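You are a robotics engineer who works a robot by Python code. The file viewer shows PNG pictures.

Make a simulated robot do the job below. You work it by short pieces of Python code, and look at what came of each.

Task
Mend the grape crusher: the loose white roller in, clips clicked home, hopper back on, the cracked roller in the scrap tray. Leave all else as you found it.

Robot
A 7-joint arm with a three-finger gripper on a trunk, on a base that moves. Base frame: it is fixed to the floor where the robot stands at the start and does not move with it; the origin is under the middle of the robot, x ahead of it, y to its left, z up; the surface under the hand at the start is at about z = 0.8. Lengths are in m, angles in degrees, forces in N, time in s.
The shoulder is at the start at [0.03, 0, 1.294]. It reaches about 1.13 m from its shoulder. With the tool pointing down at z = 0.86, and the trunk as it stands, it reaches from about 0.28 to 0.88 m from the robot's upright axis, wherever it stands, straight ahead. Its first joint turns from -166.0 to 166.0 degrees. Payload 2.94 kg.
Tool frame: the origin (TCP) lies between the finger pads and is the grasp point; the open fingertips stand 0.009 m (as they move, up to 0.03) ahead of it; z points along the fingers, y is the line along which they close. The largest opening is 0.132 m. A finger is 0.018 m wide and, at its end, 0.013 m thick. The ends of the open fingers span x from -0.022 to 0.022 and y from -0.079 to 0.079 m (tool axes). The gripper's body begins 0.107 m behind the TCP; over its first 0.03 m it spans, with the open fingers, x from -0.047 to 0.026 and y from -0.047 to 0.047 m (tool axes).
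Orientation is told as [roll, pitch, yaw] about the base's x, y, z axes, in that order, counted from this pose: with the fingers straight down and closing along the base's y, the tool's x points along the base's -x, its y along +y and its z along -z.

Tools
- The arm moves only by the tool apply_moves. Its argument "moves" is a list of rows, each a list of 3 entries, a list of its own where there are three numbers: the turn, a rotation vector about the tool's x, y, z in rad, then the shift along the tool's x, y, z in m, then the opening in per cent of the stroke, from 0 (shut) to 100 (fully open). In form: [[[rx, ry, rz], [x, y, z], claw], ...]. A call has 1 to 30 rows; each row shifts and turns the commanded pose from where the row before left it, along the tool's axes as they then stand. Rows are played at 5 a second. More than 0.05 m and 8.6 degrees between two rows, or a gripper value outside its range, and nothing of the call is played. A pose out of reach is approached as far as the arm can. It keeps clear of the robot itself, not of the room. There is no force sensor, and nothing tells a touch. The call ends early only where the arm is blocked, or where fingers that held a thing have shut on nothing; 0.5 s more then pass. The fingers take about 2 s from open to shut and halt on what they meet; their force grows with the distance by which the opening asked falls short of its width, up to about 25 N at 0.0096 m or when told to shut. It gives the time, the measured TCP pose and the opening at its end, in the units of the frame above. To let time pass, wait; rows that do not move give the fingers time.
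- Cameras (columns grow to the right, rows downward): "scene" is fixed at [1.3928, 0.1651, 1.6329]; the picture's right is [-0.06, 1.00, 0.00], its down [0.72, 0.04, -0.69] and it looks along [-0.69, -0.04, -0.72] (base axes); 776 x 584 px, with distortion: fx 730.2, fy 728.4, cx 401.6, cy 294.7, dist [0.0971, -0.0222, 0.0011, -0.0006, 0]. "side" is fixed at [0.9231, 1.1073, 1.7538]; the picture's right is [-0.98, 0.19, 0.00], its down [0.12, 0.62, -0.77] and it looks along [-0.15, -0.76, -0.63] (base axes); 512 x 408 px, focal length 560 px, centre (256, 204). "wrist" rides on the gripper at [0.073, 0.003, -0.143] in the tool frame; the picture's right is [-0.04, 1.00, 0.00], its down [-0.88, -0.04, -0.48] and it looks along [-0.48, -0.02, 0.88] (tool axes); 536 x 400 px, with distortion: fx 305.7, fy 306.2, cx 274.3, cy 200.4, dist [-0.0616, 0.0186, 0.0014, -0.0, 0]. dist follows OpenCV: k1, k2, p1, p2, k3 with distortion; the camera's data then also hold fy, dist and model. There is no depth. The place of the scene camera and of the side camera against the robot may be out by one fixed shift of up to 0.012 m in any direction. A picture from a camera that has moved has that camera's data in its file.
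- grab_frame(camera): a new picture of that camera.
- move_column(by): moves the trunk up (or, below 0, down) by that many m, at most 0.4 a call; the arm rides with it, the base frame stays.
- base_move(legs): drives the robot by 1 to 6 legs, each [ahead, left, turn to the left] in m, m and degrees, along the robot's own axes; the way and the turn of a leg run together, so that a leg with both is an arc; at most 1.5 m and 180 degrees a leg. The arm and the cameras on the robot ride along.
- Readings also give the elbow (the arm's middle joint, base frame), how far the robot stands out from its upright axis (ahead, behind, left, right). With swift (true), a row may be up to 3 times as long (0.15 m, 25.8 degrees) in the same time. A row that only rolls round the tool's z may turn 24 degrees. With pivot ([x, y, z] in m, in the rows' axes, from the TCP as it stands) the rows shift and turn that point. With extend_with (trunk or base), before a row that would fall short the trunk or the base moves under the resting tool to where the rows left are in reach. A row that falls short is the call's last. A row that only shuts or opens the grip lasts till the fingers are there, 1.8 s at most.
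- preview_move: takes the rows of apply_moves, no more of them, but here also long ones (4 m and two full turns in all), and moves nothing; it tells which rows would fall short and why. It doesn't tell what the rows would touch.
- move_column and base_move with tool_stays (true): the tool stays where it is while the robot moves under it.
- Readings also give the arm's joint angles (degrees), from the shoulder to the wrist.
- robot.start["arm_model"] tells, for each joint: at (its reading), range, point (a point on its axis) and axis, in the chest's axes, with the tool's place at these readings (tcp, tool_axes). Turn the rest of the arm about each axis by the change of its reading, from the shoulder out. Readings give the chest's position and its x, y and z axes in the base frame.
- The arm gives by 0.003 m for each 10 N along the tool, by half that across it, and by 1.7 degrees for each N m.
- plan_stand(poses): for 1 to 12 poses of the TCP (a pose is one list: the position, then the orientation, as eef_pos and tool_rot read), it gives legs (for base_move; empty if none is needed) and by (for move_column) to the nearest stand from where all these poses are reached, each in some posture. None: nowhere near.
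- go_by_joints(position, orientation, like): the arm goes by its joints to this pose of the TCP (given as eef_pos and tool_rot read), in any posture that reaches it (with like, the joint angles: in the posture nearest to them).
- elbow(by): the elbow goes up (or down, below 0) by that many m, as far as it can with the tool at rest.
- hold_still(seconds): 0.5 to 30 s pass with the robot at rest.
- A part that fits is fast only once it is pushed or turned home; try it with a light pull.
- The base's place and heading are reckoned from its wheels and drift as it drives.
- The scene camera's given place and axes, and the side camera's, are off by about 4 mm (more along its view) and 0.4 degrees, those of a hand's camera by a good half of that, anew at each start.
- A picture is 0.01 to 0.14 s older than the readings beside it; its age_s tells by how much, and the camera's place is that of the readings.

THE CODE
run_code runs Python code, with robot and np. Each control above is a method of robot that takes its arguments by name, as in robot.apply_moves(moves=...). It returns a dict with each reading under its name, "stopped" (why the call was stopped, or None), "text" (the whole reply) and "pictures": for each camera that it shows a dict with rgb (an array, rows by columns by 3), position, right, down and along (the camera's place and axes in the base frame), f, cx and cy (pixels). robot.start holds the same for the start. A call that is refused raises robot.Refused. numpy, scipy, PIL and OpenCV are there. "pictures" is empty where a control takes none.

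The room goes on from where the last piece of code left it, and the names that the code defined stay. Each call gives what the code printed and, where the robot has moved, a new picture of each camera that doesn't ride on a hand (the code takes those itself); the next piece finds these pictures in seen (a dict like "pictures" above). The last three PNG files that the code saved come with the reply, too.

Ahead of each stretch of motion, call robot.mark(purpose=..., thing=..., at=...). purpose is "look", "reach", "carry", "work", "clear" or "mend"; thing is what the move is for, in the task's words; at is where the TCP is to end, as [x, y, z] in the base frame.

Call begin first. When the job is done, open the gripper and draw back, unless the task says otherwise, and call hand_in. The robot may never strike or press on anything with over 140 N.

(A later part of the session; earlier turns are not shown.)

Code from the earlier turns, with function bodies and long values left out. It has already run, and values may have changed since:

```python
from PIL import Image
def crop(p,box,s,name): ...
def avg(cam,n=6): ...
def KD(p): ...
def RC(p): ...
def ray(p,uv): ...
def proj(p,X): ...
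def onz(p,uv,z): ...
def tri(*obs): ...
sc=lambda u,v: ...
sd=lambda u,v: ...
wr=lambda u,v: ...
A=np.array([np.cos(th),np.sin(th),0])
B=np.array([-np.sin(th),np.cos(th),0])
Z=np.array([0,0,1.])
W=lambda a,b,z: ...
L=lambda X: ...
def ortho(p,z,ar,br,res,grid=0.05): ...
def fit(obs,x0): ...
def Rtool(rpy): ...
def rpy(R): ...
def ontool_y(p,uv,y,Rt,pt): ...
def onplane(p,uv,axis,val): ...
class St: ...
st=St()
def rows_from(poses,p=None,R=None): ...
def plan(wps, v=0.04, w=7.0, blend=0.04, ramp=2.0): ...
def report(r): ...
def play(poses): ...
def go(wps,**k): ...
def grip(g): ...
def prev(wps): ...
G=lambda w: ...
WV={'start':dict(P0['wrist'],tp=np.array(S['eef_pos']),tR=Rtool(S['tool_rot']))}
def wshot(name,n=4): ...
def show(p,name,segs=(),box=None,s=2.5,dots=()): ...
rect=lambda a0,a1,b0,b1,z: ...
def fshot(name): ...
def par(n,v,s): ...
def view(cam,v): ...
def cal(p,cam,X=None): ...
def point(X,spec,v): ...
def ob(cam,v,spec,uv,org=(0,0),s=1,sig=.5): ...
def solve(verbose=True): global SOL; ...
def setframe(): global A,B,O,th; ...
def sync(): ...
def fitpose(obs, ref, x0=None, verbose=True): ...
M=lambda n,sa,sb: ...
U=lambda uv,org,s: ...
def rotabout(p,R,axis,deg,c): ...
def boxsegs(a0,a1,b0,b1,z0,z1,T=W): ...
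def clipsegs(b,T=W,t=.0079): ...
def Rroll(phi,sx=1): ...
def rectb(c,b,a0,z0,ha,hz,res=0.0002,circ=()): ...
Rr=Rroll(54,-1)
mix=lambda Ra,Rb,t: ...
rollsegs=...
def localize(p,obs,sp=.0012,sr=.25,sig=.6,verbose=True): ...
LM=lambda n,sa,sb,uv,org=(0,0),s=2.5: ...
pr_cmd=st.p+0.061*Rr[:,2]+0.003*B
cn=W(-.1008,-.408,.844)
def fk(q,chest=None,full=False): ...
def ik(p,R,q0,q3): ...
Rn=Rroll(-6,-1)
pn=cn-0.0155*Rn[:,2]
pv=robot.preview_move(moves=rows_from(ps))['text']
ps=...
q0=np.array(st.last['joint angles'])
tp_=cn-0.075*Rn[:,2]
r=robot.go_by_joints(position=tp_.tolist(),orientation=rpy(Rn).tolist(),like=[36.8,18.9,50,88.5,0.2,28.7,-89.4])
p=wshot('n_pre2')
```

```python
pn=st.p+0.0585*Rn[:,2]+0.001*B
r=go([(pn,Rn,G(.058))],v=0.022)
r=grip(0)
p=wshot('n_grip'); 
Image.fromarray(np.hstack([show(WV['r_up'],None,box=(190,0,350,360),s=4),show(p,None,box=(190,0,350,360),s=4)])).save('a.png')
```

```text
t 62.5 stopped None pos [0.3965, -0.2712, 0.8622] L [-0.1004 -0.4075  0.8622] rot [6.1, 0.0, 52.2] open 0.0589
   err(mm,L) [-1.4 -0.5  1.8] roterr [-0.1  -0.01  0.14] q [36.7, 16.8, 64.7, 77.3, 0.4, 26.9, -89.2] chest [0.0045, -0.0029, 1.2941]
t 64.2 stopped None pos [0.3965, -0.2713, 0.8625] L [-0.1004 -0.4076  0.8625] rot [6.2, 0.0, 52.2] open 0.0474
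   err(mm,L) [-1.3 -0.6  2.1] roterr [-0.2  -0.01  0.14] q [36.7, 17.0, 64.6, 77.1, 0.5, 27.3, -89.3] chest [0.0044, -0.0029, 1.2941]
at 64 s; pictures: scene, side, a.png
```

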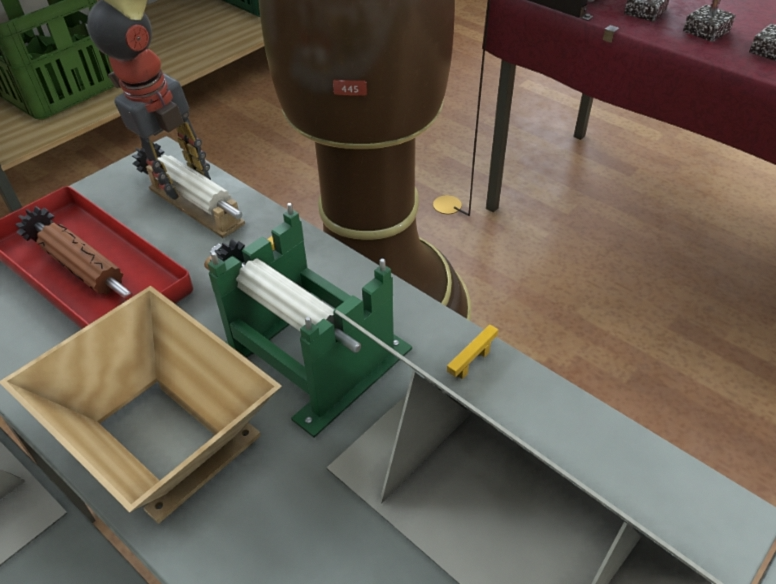

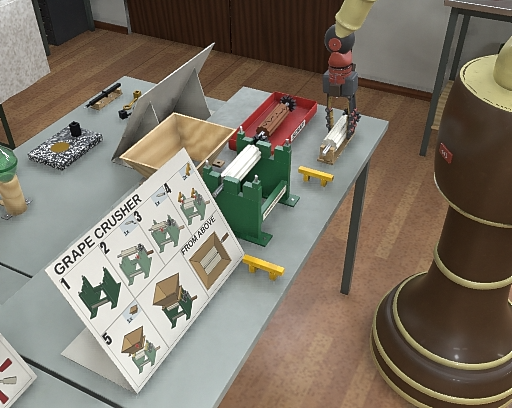

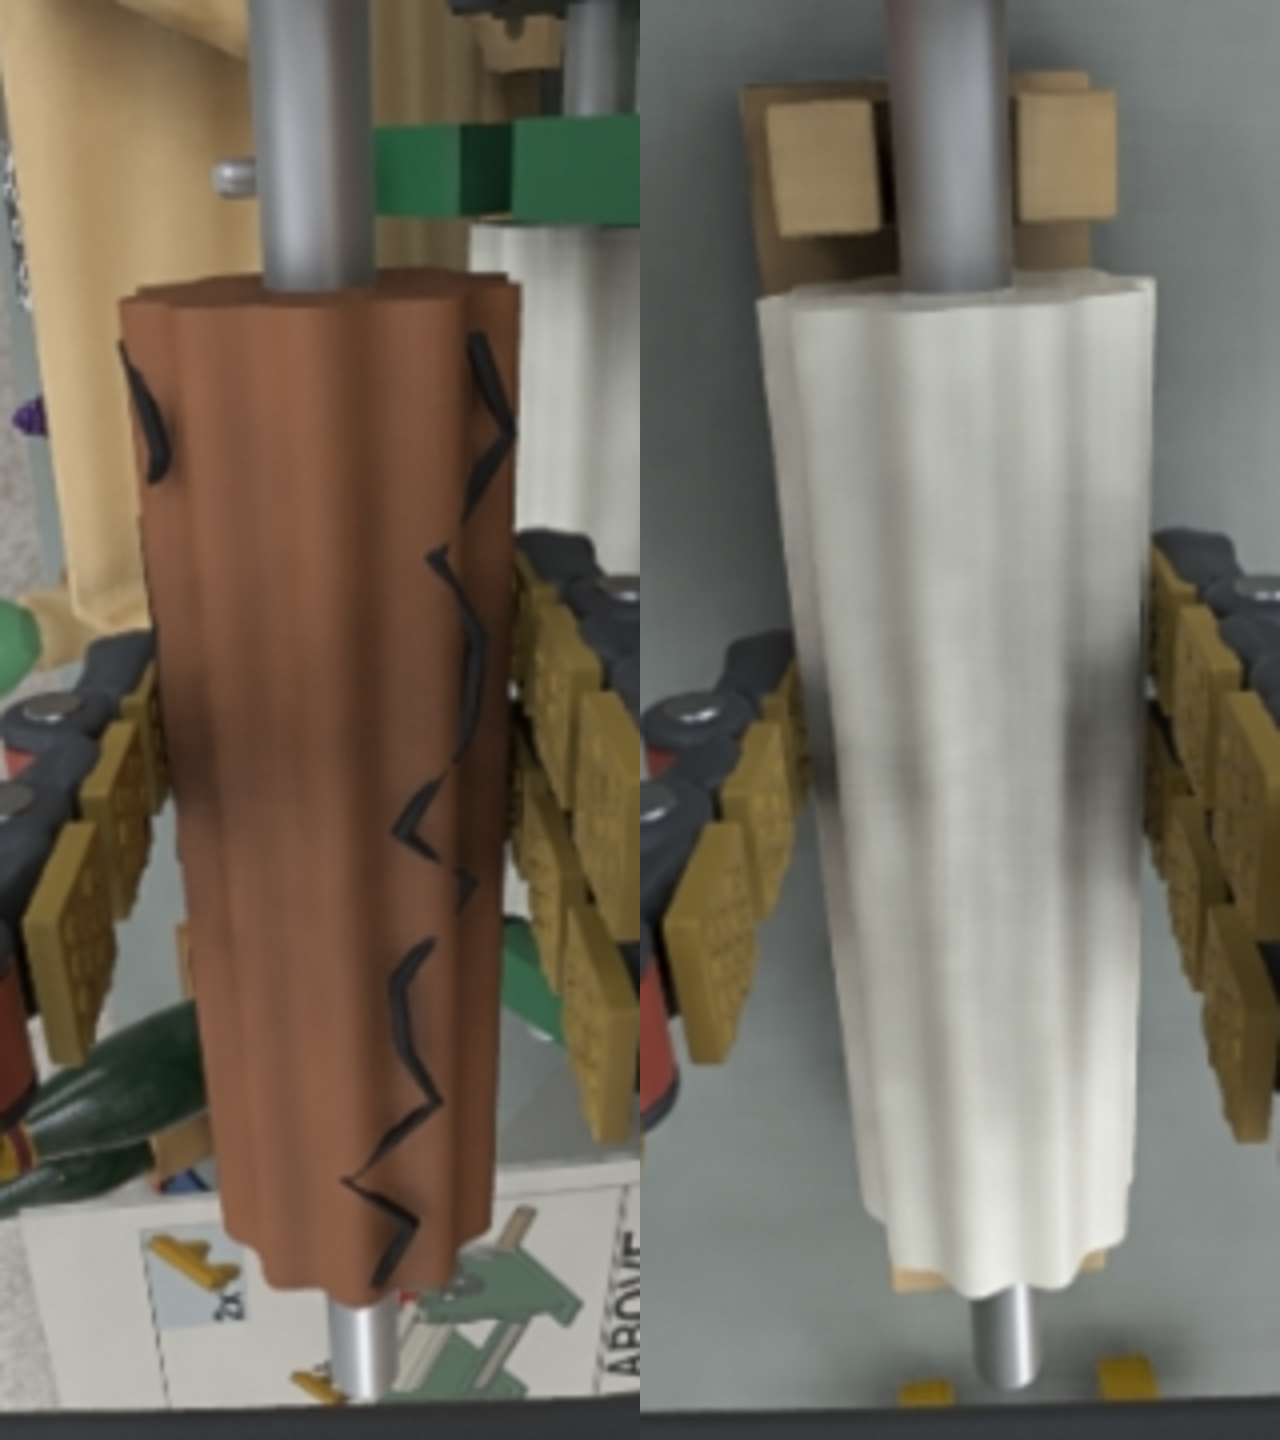

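```python
lp=L(pr_cmd); print(lp)
ps=plan([(pn+0.04*Z,Rn,0),(W(-.08,-.37,1.05),Rroll(2,-1),0),(W(-.055,-.2,1.052),Rroll(22,-1),0),(W(lp[0],lp[1],1.048),Rroll(52,-1),0),(pr_cmd+0.07*Z,Rr,0)],v=0.04,w=7,blend=0.05,ramp=2)
q=np.array(st.last['joint angles'])
for a,b,_ in ps:
    q,e=ik(a,b,q,50); print(L(a),q)
print(len(ps),robot.preview_move(moves=rows_from(ps+[(pr_cmd+.035*Z,Rr,0),(pr_cmd,Rr,0)]))['text'])
```

```text
[-0.0373 -0.015   0.9375]
[-0.0991 -0.407   0.8732] [ 36.5  24.2  50.   87.8   0.4  23.9 -89.2]
[-0.0983 -0.4054  0.8988] [ 36.3  20.8  50.   89.    0.4  26.2 -89. ]
[-0.0945 -0.398   0.9363] [ 35.4  15.3  50.   91.4   0.4  27.4 -88.1]
[-0.0898 -0.3889  0.9734] [ 34.3  10.   50.   93.2   0.3  28.9 -86.9]
[-0.085  -0.3794  1.0104] [ 33.1   5.   50.   94.4   0.1  30.8 -85.5]
[-0.079  -0.3573  1.0405] [ 30.3   0.9  50.   95.1  -0.6  31.4 -82.2]
[-0.0728 -0.3213  1.0506] [ 25.6  -1.2  50.   97.1  -3.5  26.6 -74.8]
[-0.0672 -0.2832  1.051 ] [ 20.4  -1.3  50.   97.9  -9.6  21.9 -64.3]
[-0.0616 -0.2451  1.0515] [ 15.3  -0.8  50.   98.1 -20.4  18.2 -49. ]
[-0.0565 -0.207   1.0516] [ 10.1   0.3  50.   97.7 -36.8  16.2 -28.4]
[-0.0521 -0.1688  1.0513] [  4.6   1.9  50.   97.4 -63.   16.1   2.1]
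[-0.0484 -0.1305  1.0505] [ -0.8   4.3  50.   96.5 -84.5  20.   27.8]
[-0.0447 -0.0922  1.0497] [ -6.    7.5  50.   94.5 -95.8  26.1  42.8]
[-0.0411 -0.054   1.0486] [ -10.7   11.5   50.    91.4 -101.3   33.1   51.6]
[-0.0383 -0.0248  1.0419] [ -14.4   16.2   50.    88.5 -105.8   40.3   58.7]
[-0.0373 -0.015   1.0204] [ -15.3   20.    50.    86.5 -107.8   42.3   61.8]
[-0.0373 -0.015   1.0075] [ -15.5   22.    50.    86.  -109.5   43.3   64.1]
17 every row is in reach
at 64 s; pictures: scene, side
```

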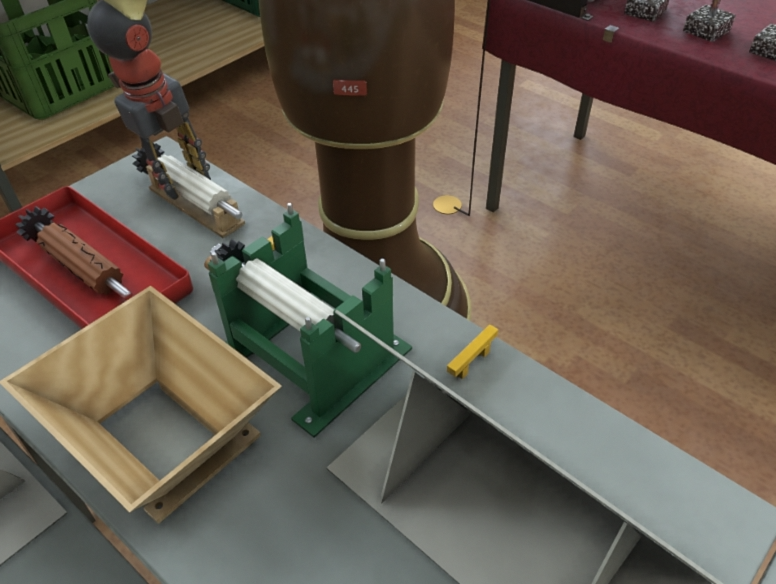

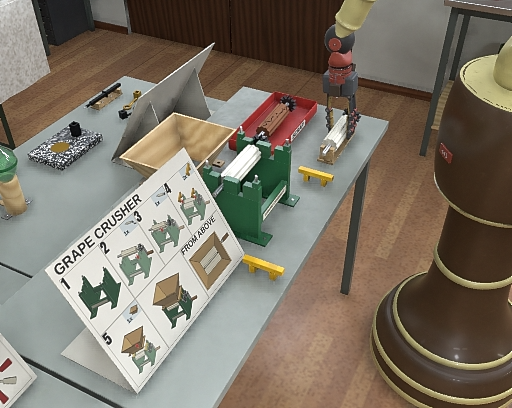

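```python
ps=plan([(pn+0.05*Z,Rn,0),(W(-.075,-.37,1.058),Rroll(0,-1),0),(W(-.045,-.2,1.06),Rroll(17,-1),0),(W(lp[0],lp[1],1.055),Rroll(49,-1),0),(pr_cmd+0.062*Z,Rr,0)],v=0.038,w=6,blend=0.05,ramp=2)
pv=robot.preview_move(moves=rows_from(ps+[(pr_cmd+.035*Z,Rr,0),(pr_cmd,Rr,0)]))['text']; print(len(ps),pv)
if 'every row' in pv:
    robot.mark(purpose='carry',thing='loose white roller',at=pr_cmd.tolist())
    r=play(ps); print(r['text'])
    p=wshot('n_over'); show(cal(p,'wrist'),'a.png',dots=[W(*M('pin',i,j)) for i in(1,-1) for j in (1,-1)])
    s1,s2=fshot('n_over'); show(cal(s2,'side'),'c.png',rollsegs(-.026,0,.9293+.062),box=(195,90,345,230),s=8); show(cal(s1,'scene'),'b.png',rollsegs(-.026,0,.9293+.062),box=(200,160,420,370),s=5.5)
```

```text
19 every row is in reach
t 69.4 stopped None pos [0.6886, -0.0, 0.9998] L [-0.0349 -0.0144  0.9998] rot [-53.6, 0.0, 52.3] open 0.0474
   err(mm,L) [2.4 0.6 0.3] roterr [-0.4   0.03  0.02] q [-15.2, -2.4, 96.7, 47.4, -91.4, 40.0, 39.9] chest [0.0064, 0.0013, 1.2941]
time: 69.4
eef_pos: [0.6886, -0.0, 0.9998]
tool_rot: [-53.6, 0.0, 52.3]
opening: 0.0474
joint angles: [-15.2, -2.4, 96.7, 47.4, -91.4, 40.0, 39.9]
elbow: [0.2336, 0.0557, 1.4609]
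joints allow a turn about the tool's z of: [130.0, -240.0]
trunk travel left (down, up): [-0.359, 0.181]
robot x, y, heading: [0.0048, -0.0073, -0.1]
stands out: [0.73, 0.27, 0.285, 0.27]
chest position: [0.0064, 0.0013, 1.2941]
chest axes: [[1.0, 0.0, -0.0048], [0.0, 1.0, -0.0017], [0.0048, 0.0017, 1.0]]
scene diff 0.8024496304665066
side diff 0.8954168581495098
at 69 s; pictures: scene, side, a.png, c.png, b.png
```

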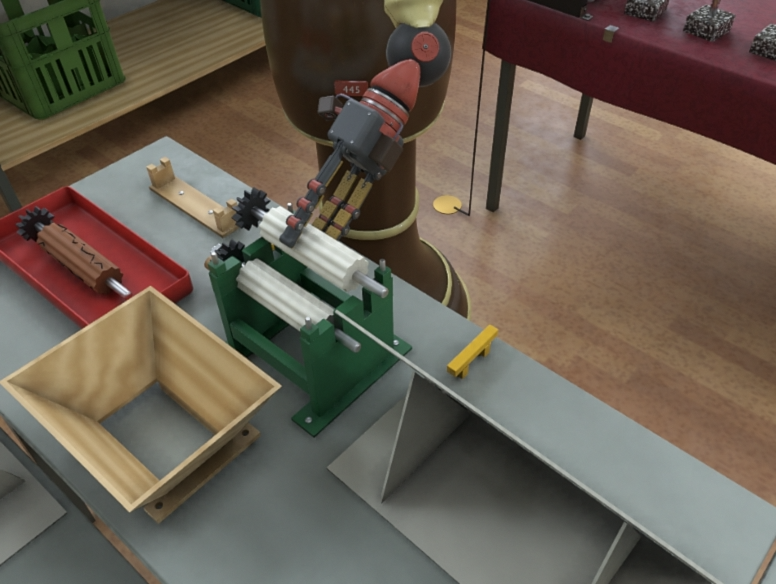

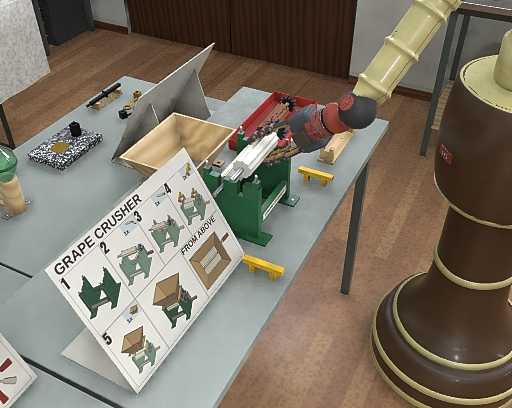

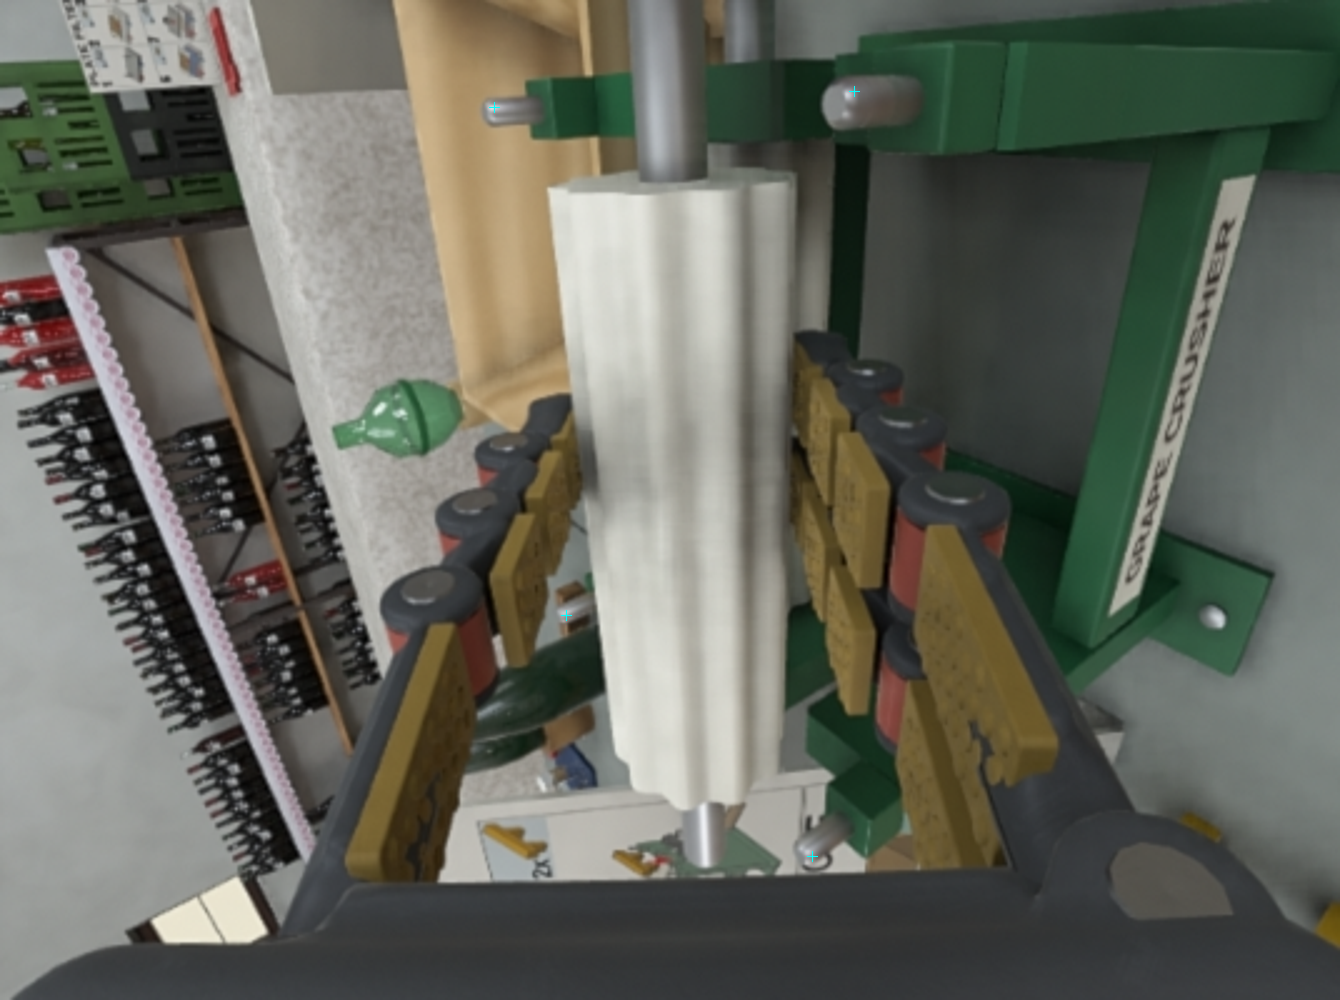

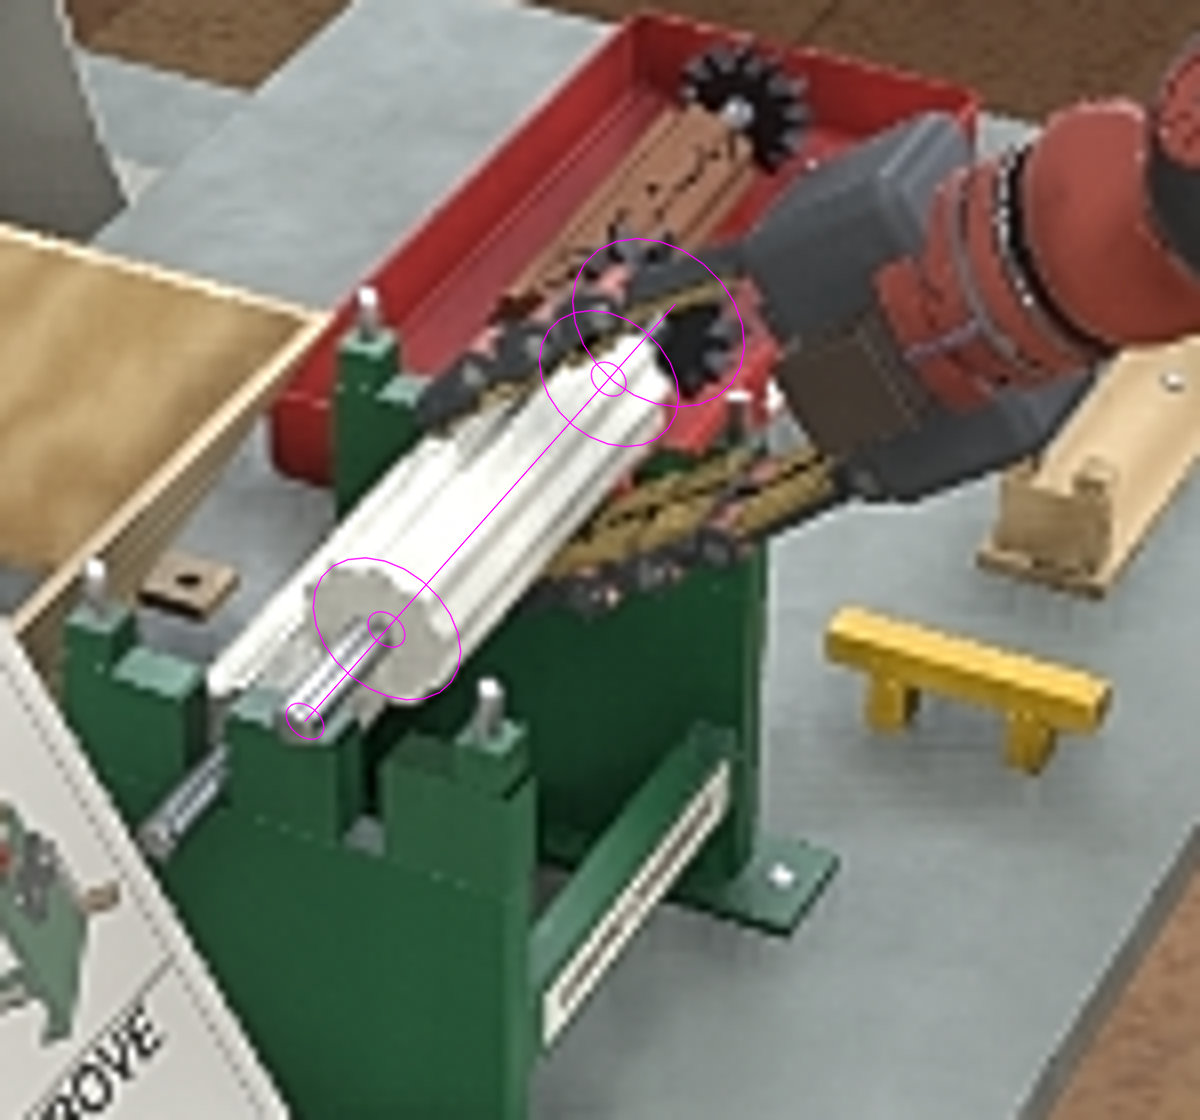

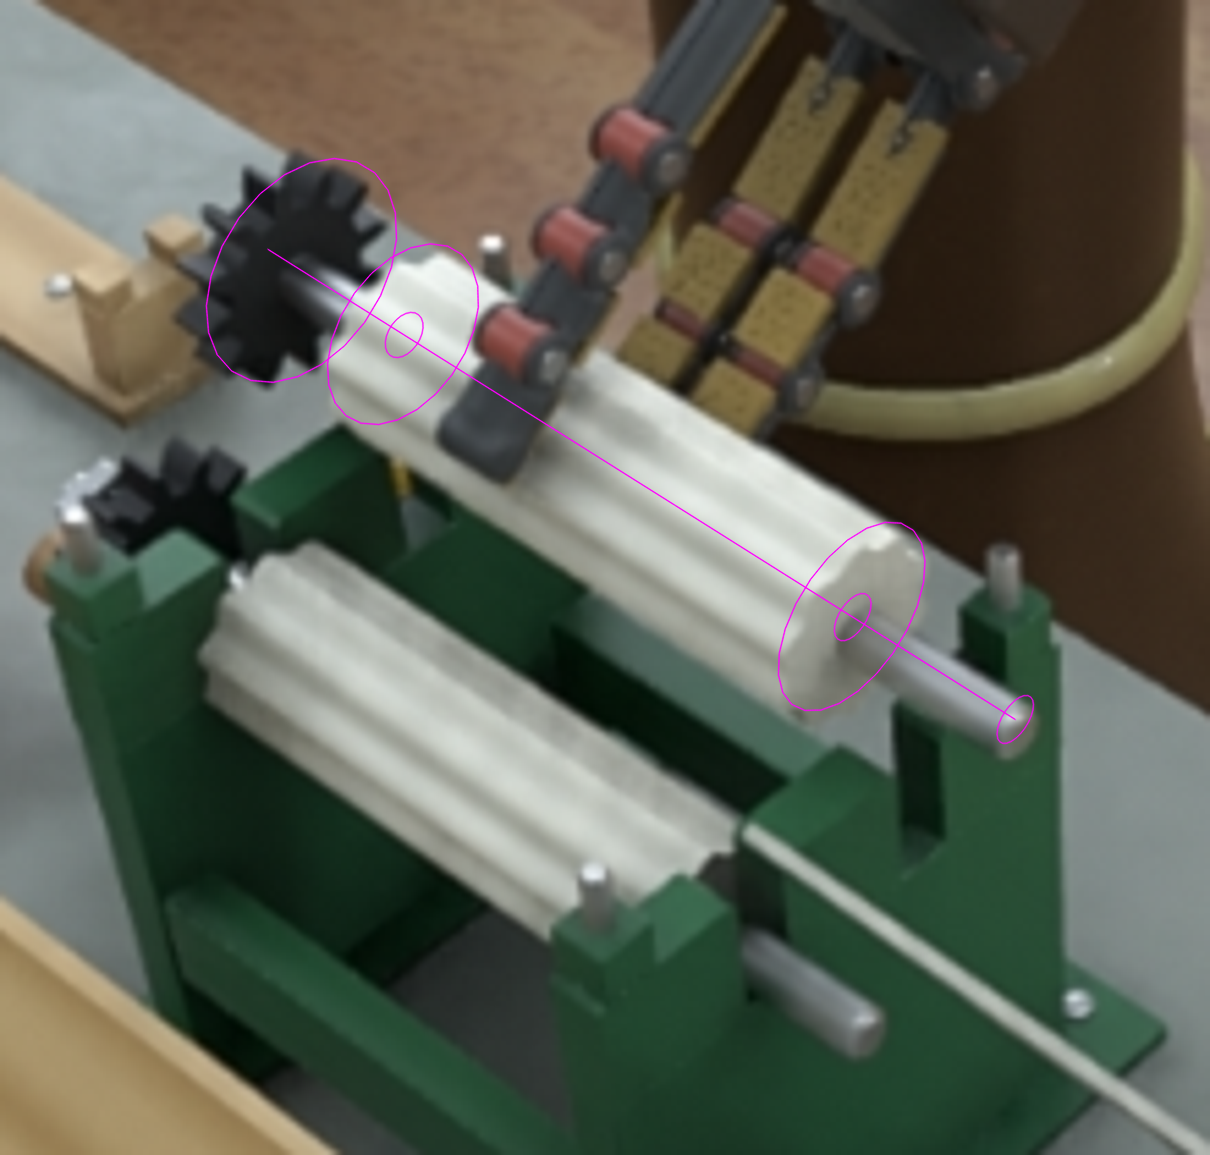

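```python
for q3 in (45,55,65,75):
    q,e=ik(st.p,st.R,st.last['joint angles'],q3); print(q,fk(q,full=True)[2][3])
r=robot.elbow(by=0.065); report(r); print(r['text'])
p=wshot('n_over2'); show(cal(p,'wrist'),'a.png',dots=[W(*M('pin',i,j)) for i in(1,-1) for j in (1,-1)])
s1,s2=fshot('n_over2'); show(cal(s2,'side'),'c.png',rollsegs(-.026,0,.9293+.062),box=(195,90,345,230),s=8); show(cal(s1,'scene'),'b.png',rollsegs(-.026,0,.9293+.062),box=(200,160,420,370),s=5.5);
```

```text
[ -15.1   25.5   45.    89.7 -112.2   43.9   67.4] [0.3424 0.0881 1.5317]
[ -15.1   19.9   55.    82.4 -109.4   42.9   63.6] [0.3249 0.0833 1.5228]
[ -15.1   14.4   65.    74.8 -106.1   42.    59.2] [0.3058 0.0781 1.5113]
[ -15.1    9.    75.    66.7 -102.3   41.1   54. ] [0.2852 0.0725 1.4974]
t 70.7 stopped None pos [0.6885, -0.0002, 0.9998] L [-0.0349 -0.0146  0.9998] rot [-53.6, 0.0, 52.3] open 0.0474
   err(mm,L) [2.5 0.4 0.3] roterr [-0.4   0.03  0.02] q [-15.2, -2.4, 96.7, 47.4, -91.4, 40.0, 39.9] chest [0.0064, 0.0013, 1.2941]
time: 70.7
eef_pos: [0.6885, -0.0002, 0.9998]
tool_rot: [-53.6, 0.0, 52.3]
opening: 0.0474
joint angles: [-15.2, -2.4, 96.7, 47.4, -91.4, 40.0, 39.9]
elbow: [0.2336, 0.0557, 1.4609]
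trunk travel left (down, up): [-0.359, 0.181]
robot x, y, heading: [0.0048, -0.0073, -0.1]
stands out: [0.73, 0.27, 0.285, 0.27]
chest position: [0.0064, 0.0013, 1.2941]
chest axes: [[1.0, 0.0, -0.0048], [0.0, 1.0, -0.0017], [0.0048, 0.0017, 1.0]]
scene diff 0.8035323400649625
side diff 0.8933871400122549
at 71 s; pictures: scene, side, a.png, c.png, b.png
```

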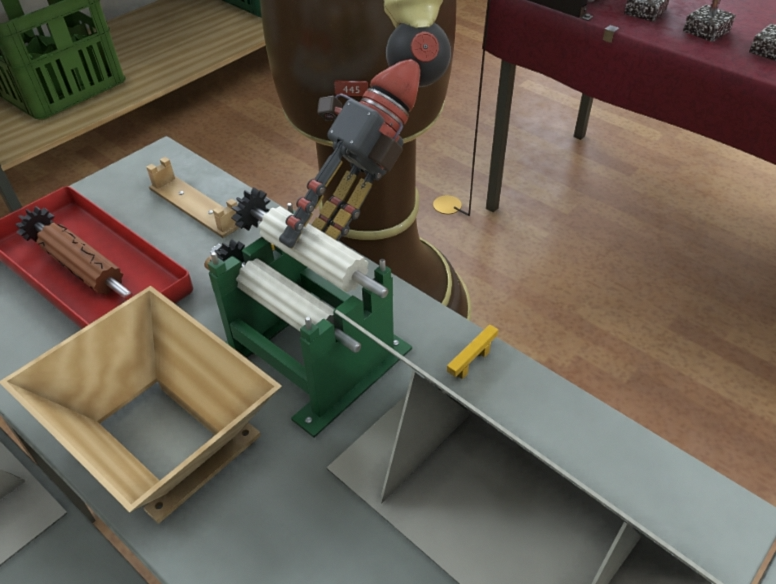

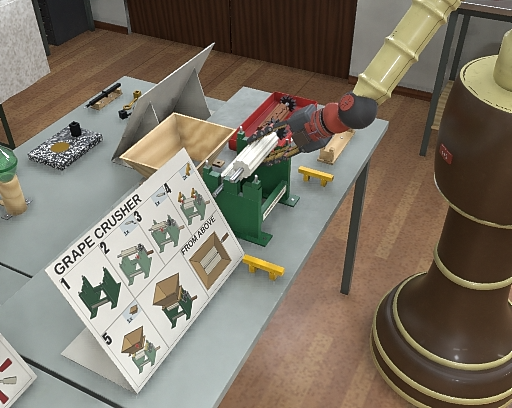

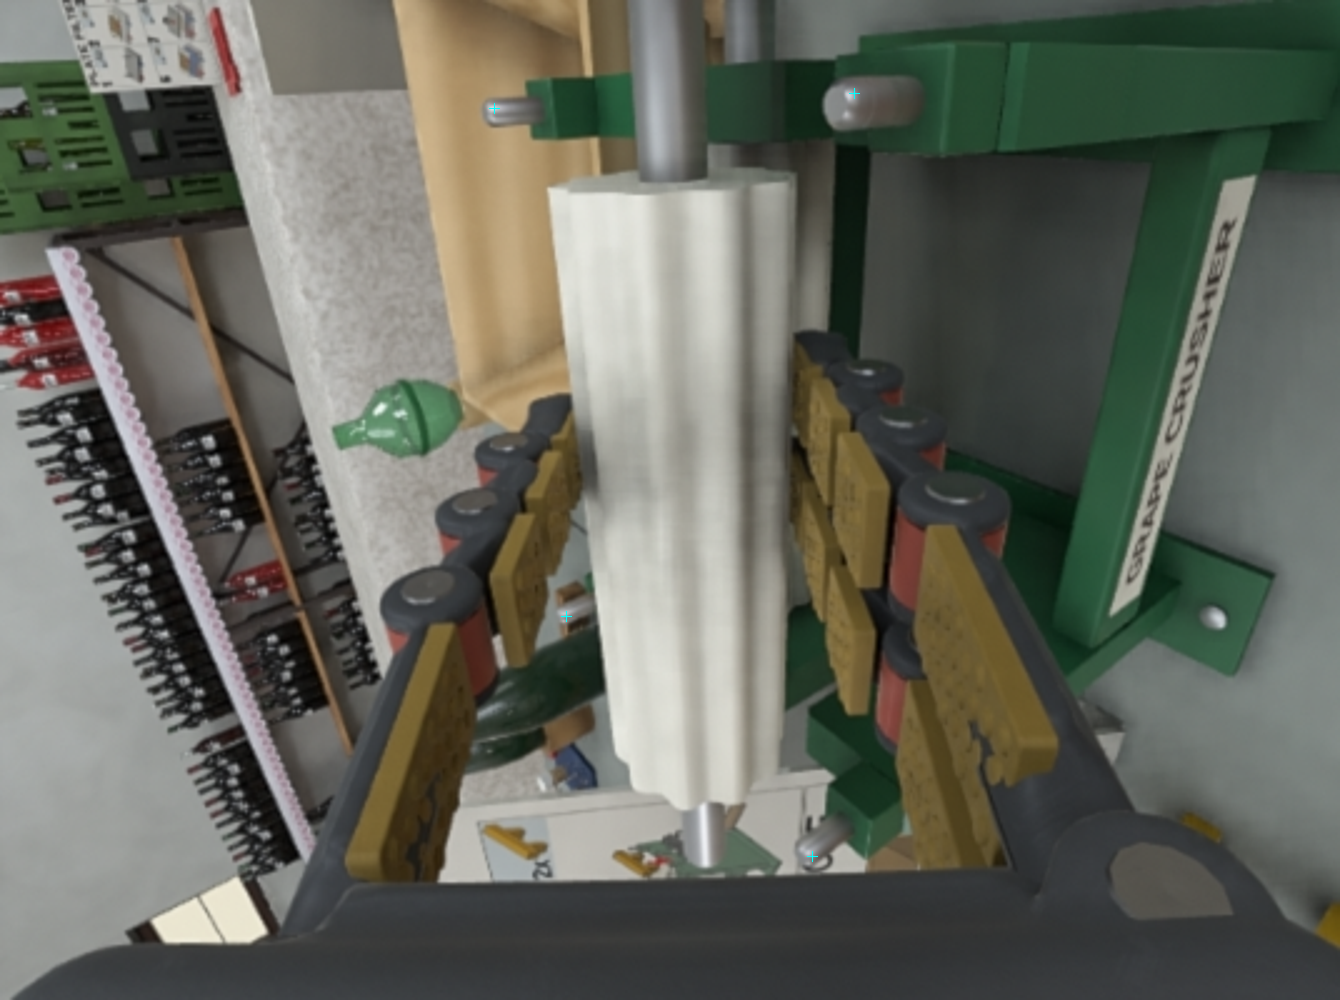

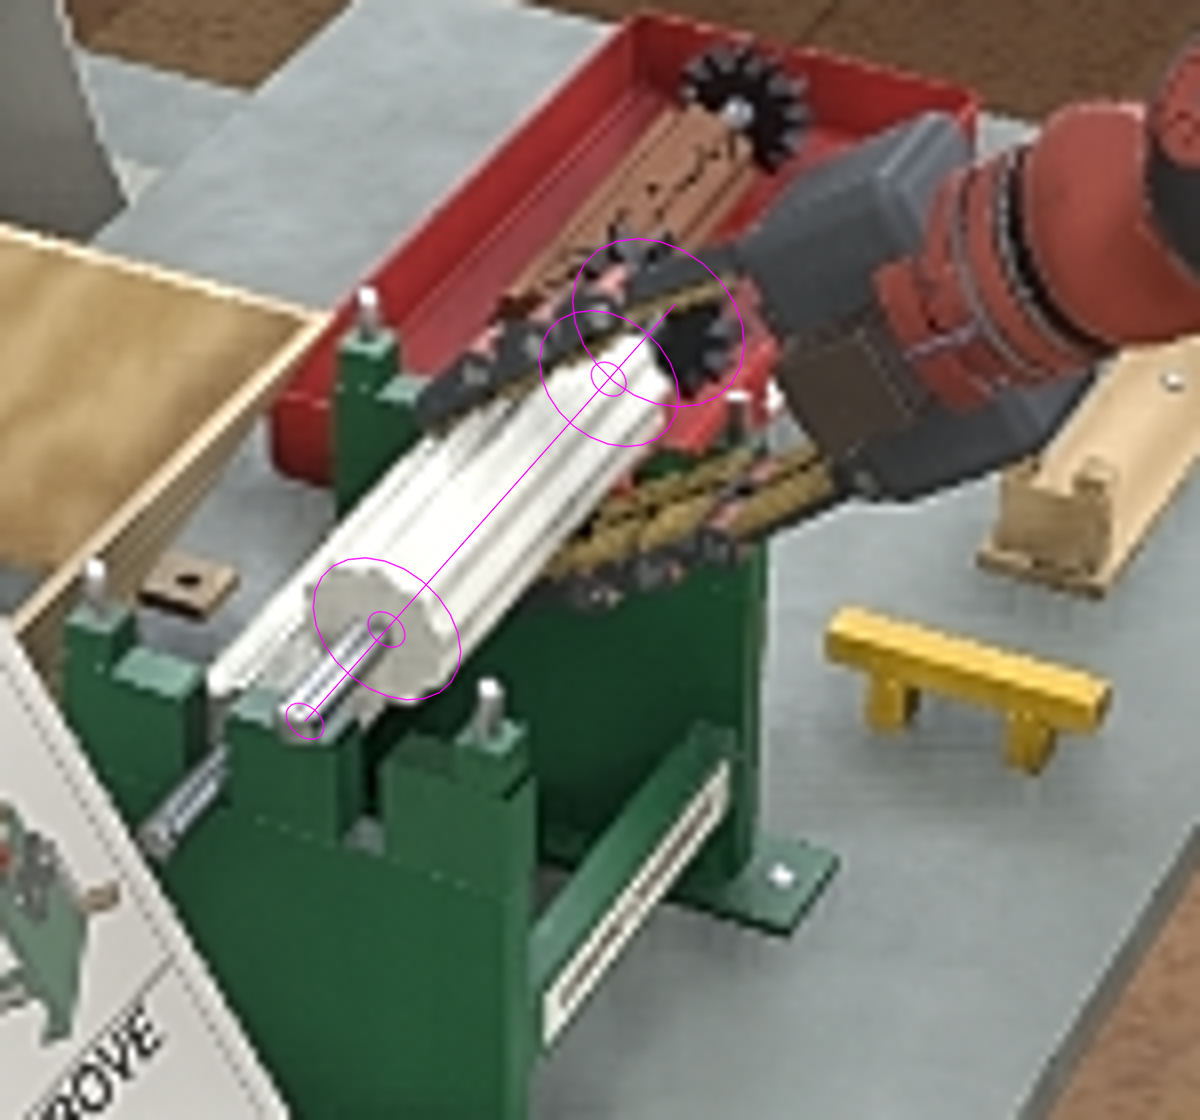

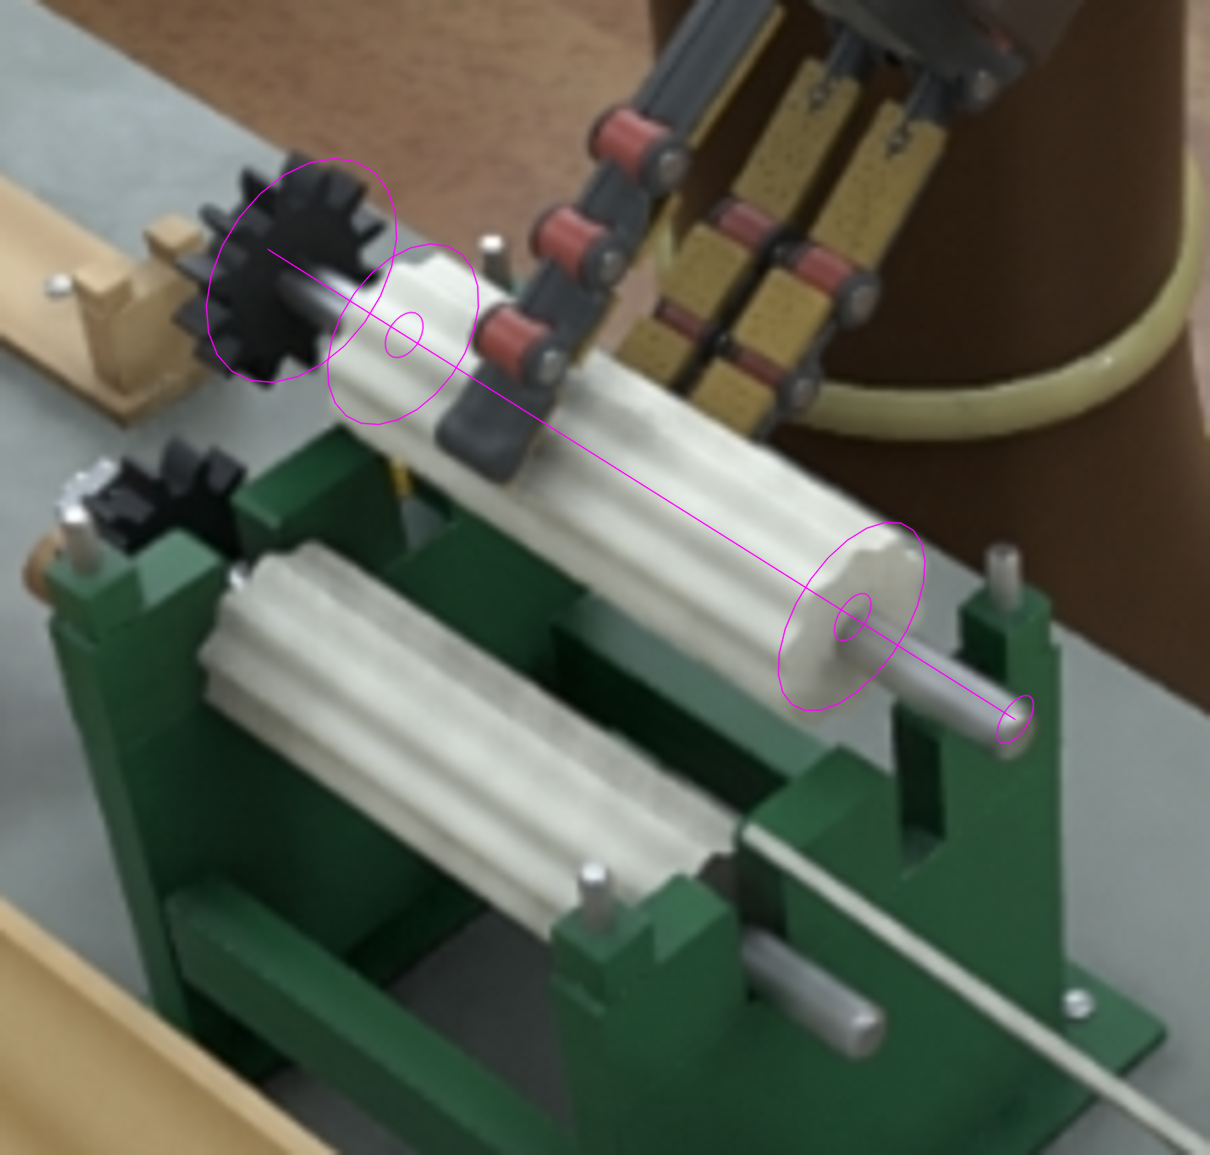

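```python
c1,c2=cal(s1,'scene'),cal(s2,'side')
for a,b in [((1012,729),(297,724)),((853,628),(379,634))]:
    X,e=tri((c1,U(a,(200,160),5.5)),(c2,U(b,(195,90),8))); print(L(X),e)
qa=localize(WV['r_grip'],[LM('pin',-1,-1,(422,152)),LM('pin',1,-1,(247,138)),LM('screw',-1,-1,(1309,103)),LM('screw',-1,1,(1126,705)),LM('footo',-1,1,(1147,771)),LM('footi',-1,1,(1186,665)),LM('footo',1,-1,(755,43))],sp=.002)
qb=localize(WV['n_over2'],[LM('pin',-1,-1,(839,104)),LM('pin',1,-1,(489,113)),LM('pin',-1,1,(809,855)),LM('pin',1,1,(565,615)),LM('screw',-1,1,(1212,617)),LM('footo',-1,1,(1231,675)),LM('footi',-1,1,(1269,574)),LM('footo',1,-1,(861,37))],sp=.002)
def ends(q):
    return [q['tR'].T@(W(-.026,b,.9293)-q['tp']) for b in(-.075,.075,.123)]
print('cracked in tool',ends(qa))
def toolcam(p):
    q=cal(p,'wrist'); return dict(q,position=p['tR'].T@(q['position']-p['tp']),right=p['tR'].T@q['right'],down=p['tR'].T@q['down'],along=p['tR'].T@q['along'])
TC=toolcam(WV['n_over2']); print(proj(TC,ends(qa))*2.5)
for e in ends(qa): print('same grip would put it at',L(qb['tp']+qb['tR']@e))
Image.fromarray(np.vstack([np.hstack([show(WV[k],None,box=(215,50,325,95),s=6) for k in('r_up','n_over2')]),np.hstack([show(WV[k],None,box=(225,285,335,355),s=6) for k in('r_up','n_over2')])])).save('a.png')
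```

```text
[-0.0241  0.1239  0.9902] [0. 0.]
[-0.0245  0.0755  0.99  ] [0.0001 0.0001]
loc L [-0.0382 -0.0183  0.9354] vs cmd mm [ -0.9  -3.3 -64.2] rot vs cmd (A,B,Z) [-0.21 -0.44  0.3 ] res [ 0.  -0.2  0.5  0.4  0.1 -0.2  0.   0.1  0.2 -0.4 -0.4  0.8 -0.7 -0.4]
loc L [-0.0373 -0.0161  0.9997] vs cmd mm [ 0.  -1.1  0.1] rot vs cmd (A,B,Z) [ 0.09  0.55 -0.01] res [ 0.6  0.1  0.2  0.4 -1.3 -0.6 -1.   0.4  0.7 -0.6  0.5 -0.7  0.4  0.8
 -0.5  0.1]
cracked in tool [array([ 0.0567, -0.0018,  0.0133]), array([-0.0933, -0.0027,  0.0137]), array([-0.1413, -0.003 ,  0.0138])]
[[671.4735 179.169 ]
 [695.5769 747.1054]
 [700.1754 855.4925]]
same grip would put it at [-0.0255 -0.0728  0.9931]
same grip would put it at [-0.0247  0.0772  0.9939]
same grip would put it at [-0.0244  0.1252  0.9941]
at 71 s; pictures: a.png
```

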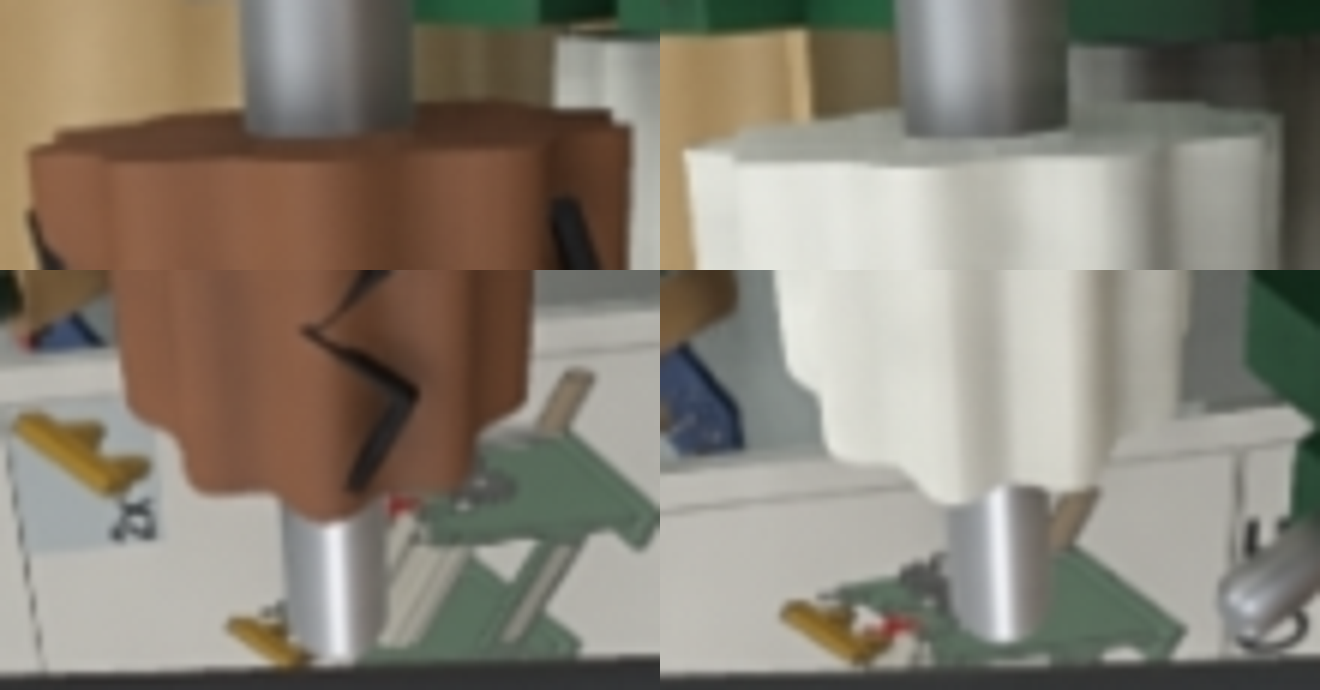

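```python
p_al=st.p-0.0016*A-0.0011*B
ps=[(p_al-0.004*Z,Rr,0),(p_al-0.012*Z,Rr,0),(p_al-0.018*Z,Rr,0),(p_al-0.021*Z,Rr,0)]
pv=robot.preview_move(moves=rows_from(ps+[(p_al-d*Z,Rr,0) for d in (.03,.04,.05,.061)]))['text']; print(pv)
if 'every row' in pv:
    r=play(ps); print(r['text'])
    p=wshot('n_mouth'); show(cal(p,'wrist'),'a.png')
    s1,s2=fshot('n_mouth'); show(cal(s2,'side'),'c.png',rollsegs(-.026,0,.9293+.040),box=(195,90,345,230),s=8); show(cal(s1,'scene'),'b.png',rollsegs(-.026,0,.9293+.040),box=(200,160,420,370),s=5.5);
```

```text
every row is in reach
t 71.9 stopped None pos [0.6841, -0.0002, 0.978] L [-0.0384 -0.0173  0.978 ] rot [-53.9, -0.1, 52.2] open 0.0474
   err(mm,L) [ 0.6 -1.2 -0.5] roterr [-0.1   0.05  0.16] q [-15.3, 0.5, 96.8, 46.7, -94.5, 40.4, 44.1] chest [0.0065, 0.0013, 1.2941]
time: 71.9
eef_pos: [0.6841, -0.0002, 0.978]
tool_rot: [-53.9, -0.1, 52.2]
opening: 0.0474
joint angles: [-15.3, 0.5, 96.8, 46.7, -94.5, 40.4, 44.1]
elbow: [0.241, 0.0561, 1.448]
joints allow a turn about the tool's z of: [130.0, -240.0]
trunk travel left (down, up): [-0.359, 0.181]
robot x, y, heading: [0.0048, -0.0073, -0.1]
stands out: [0.725, 0.27, 0.285, 0.27]
chest position: [0.0065, 0.0013, 1.2941]
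chest axes: [[1.0, 0.0, -0.0049], [0.0, 1.0, -0.0017], [0.0049, 0.0017, 1.0]]
scene diff 0.8029895141929106
side diff 0.8943158318014706
at 72 s; pictures: scene, side, a.png, c.png, b.png
```

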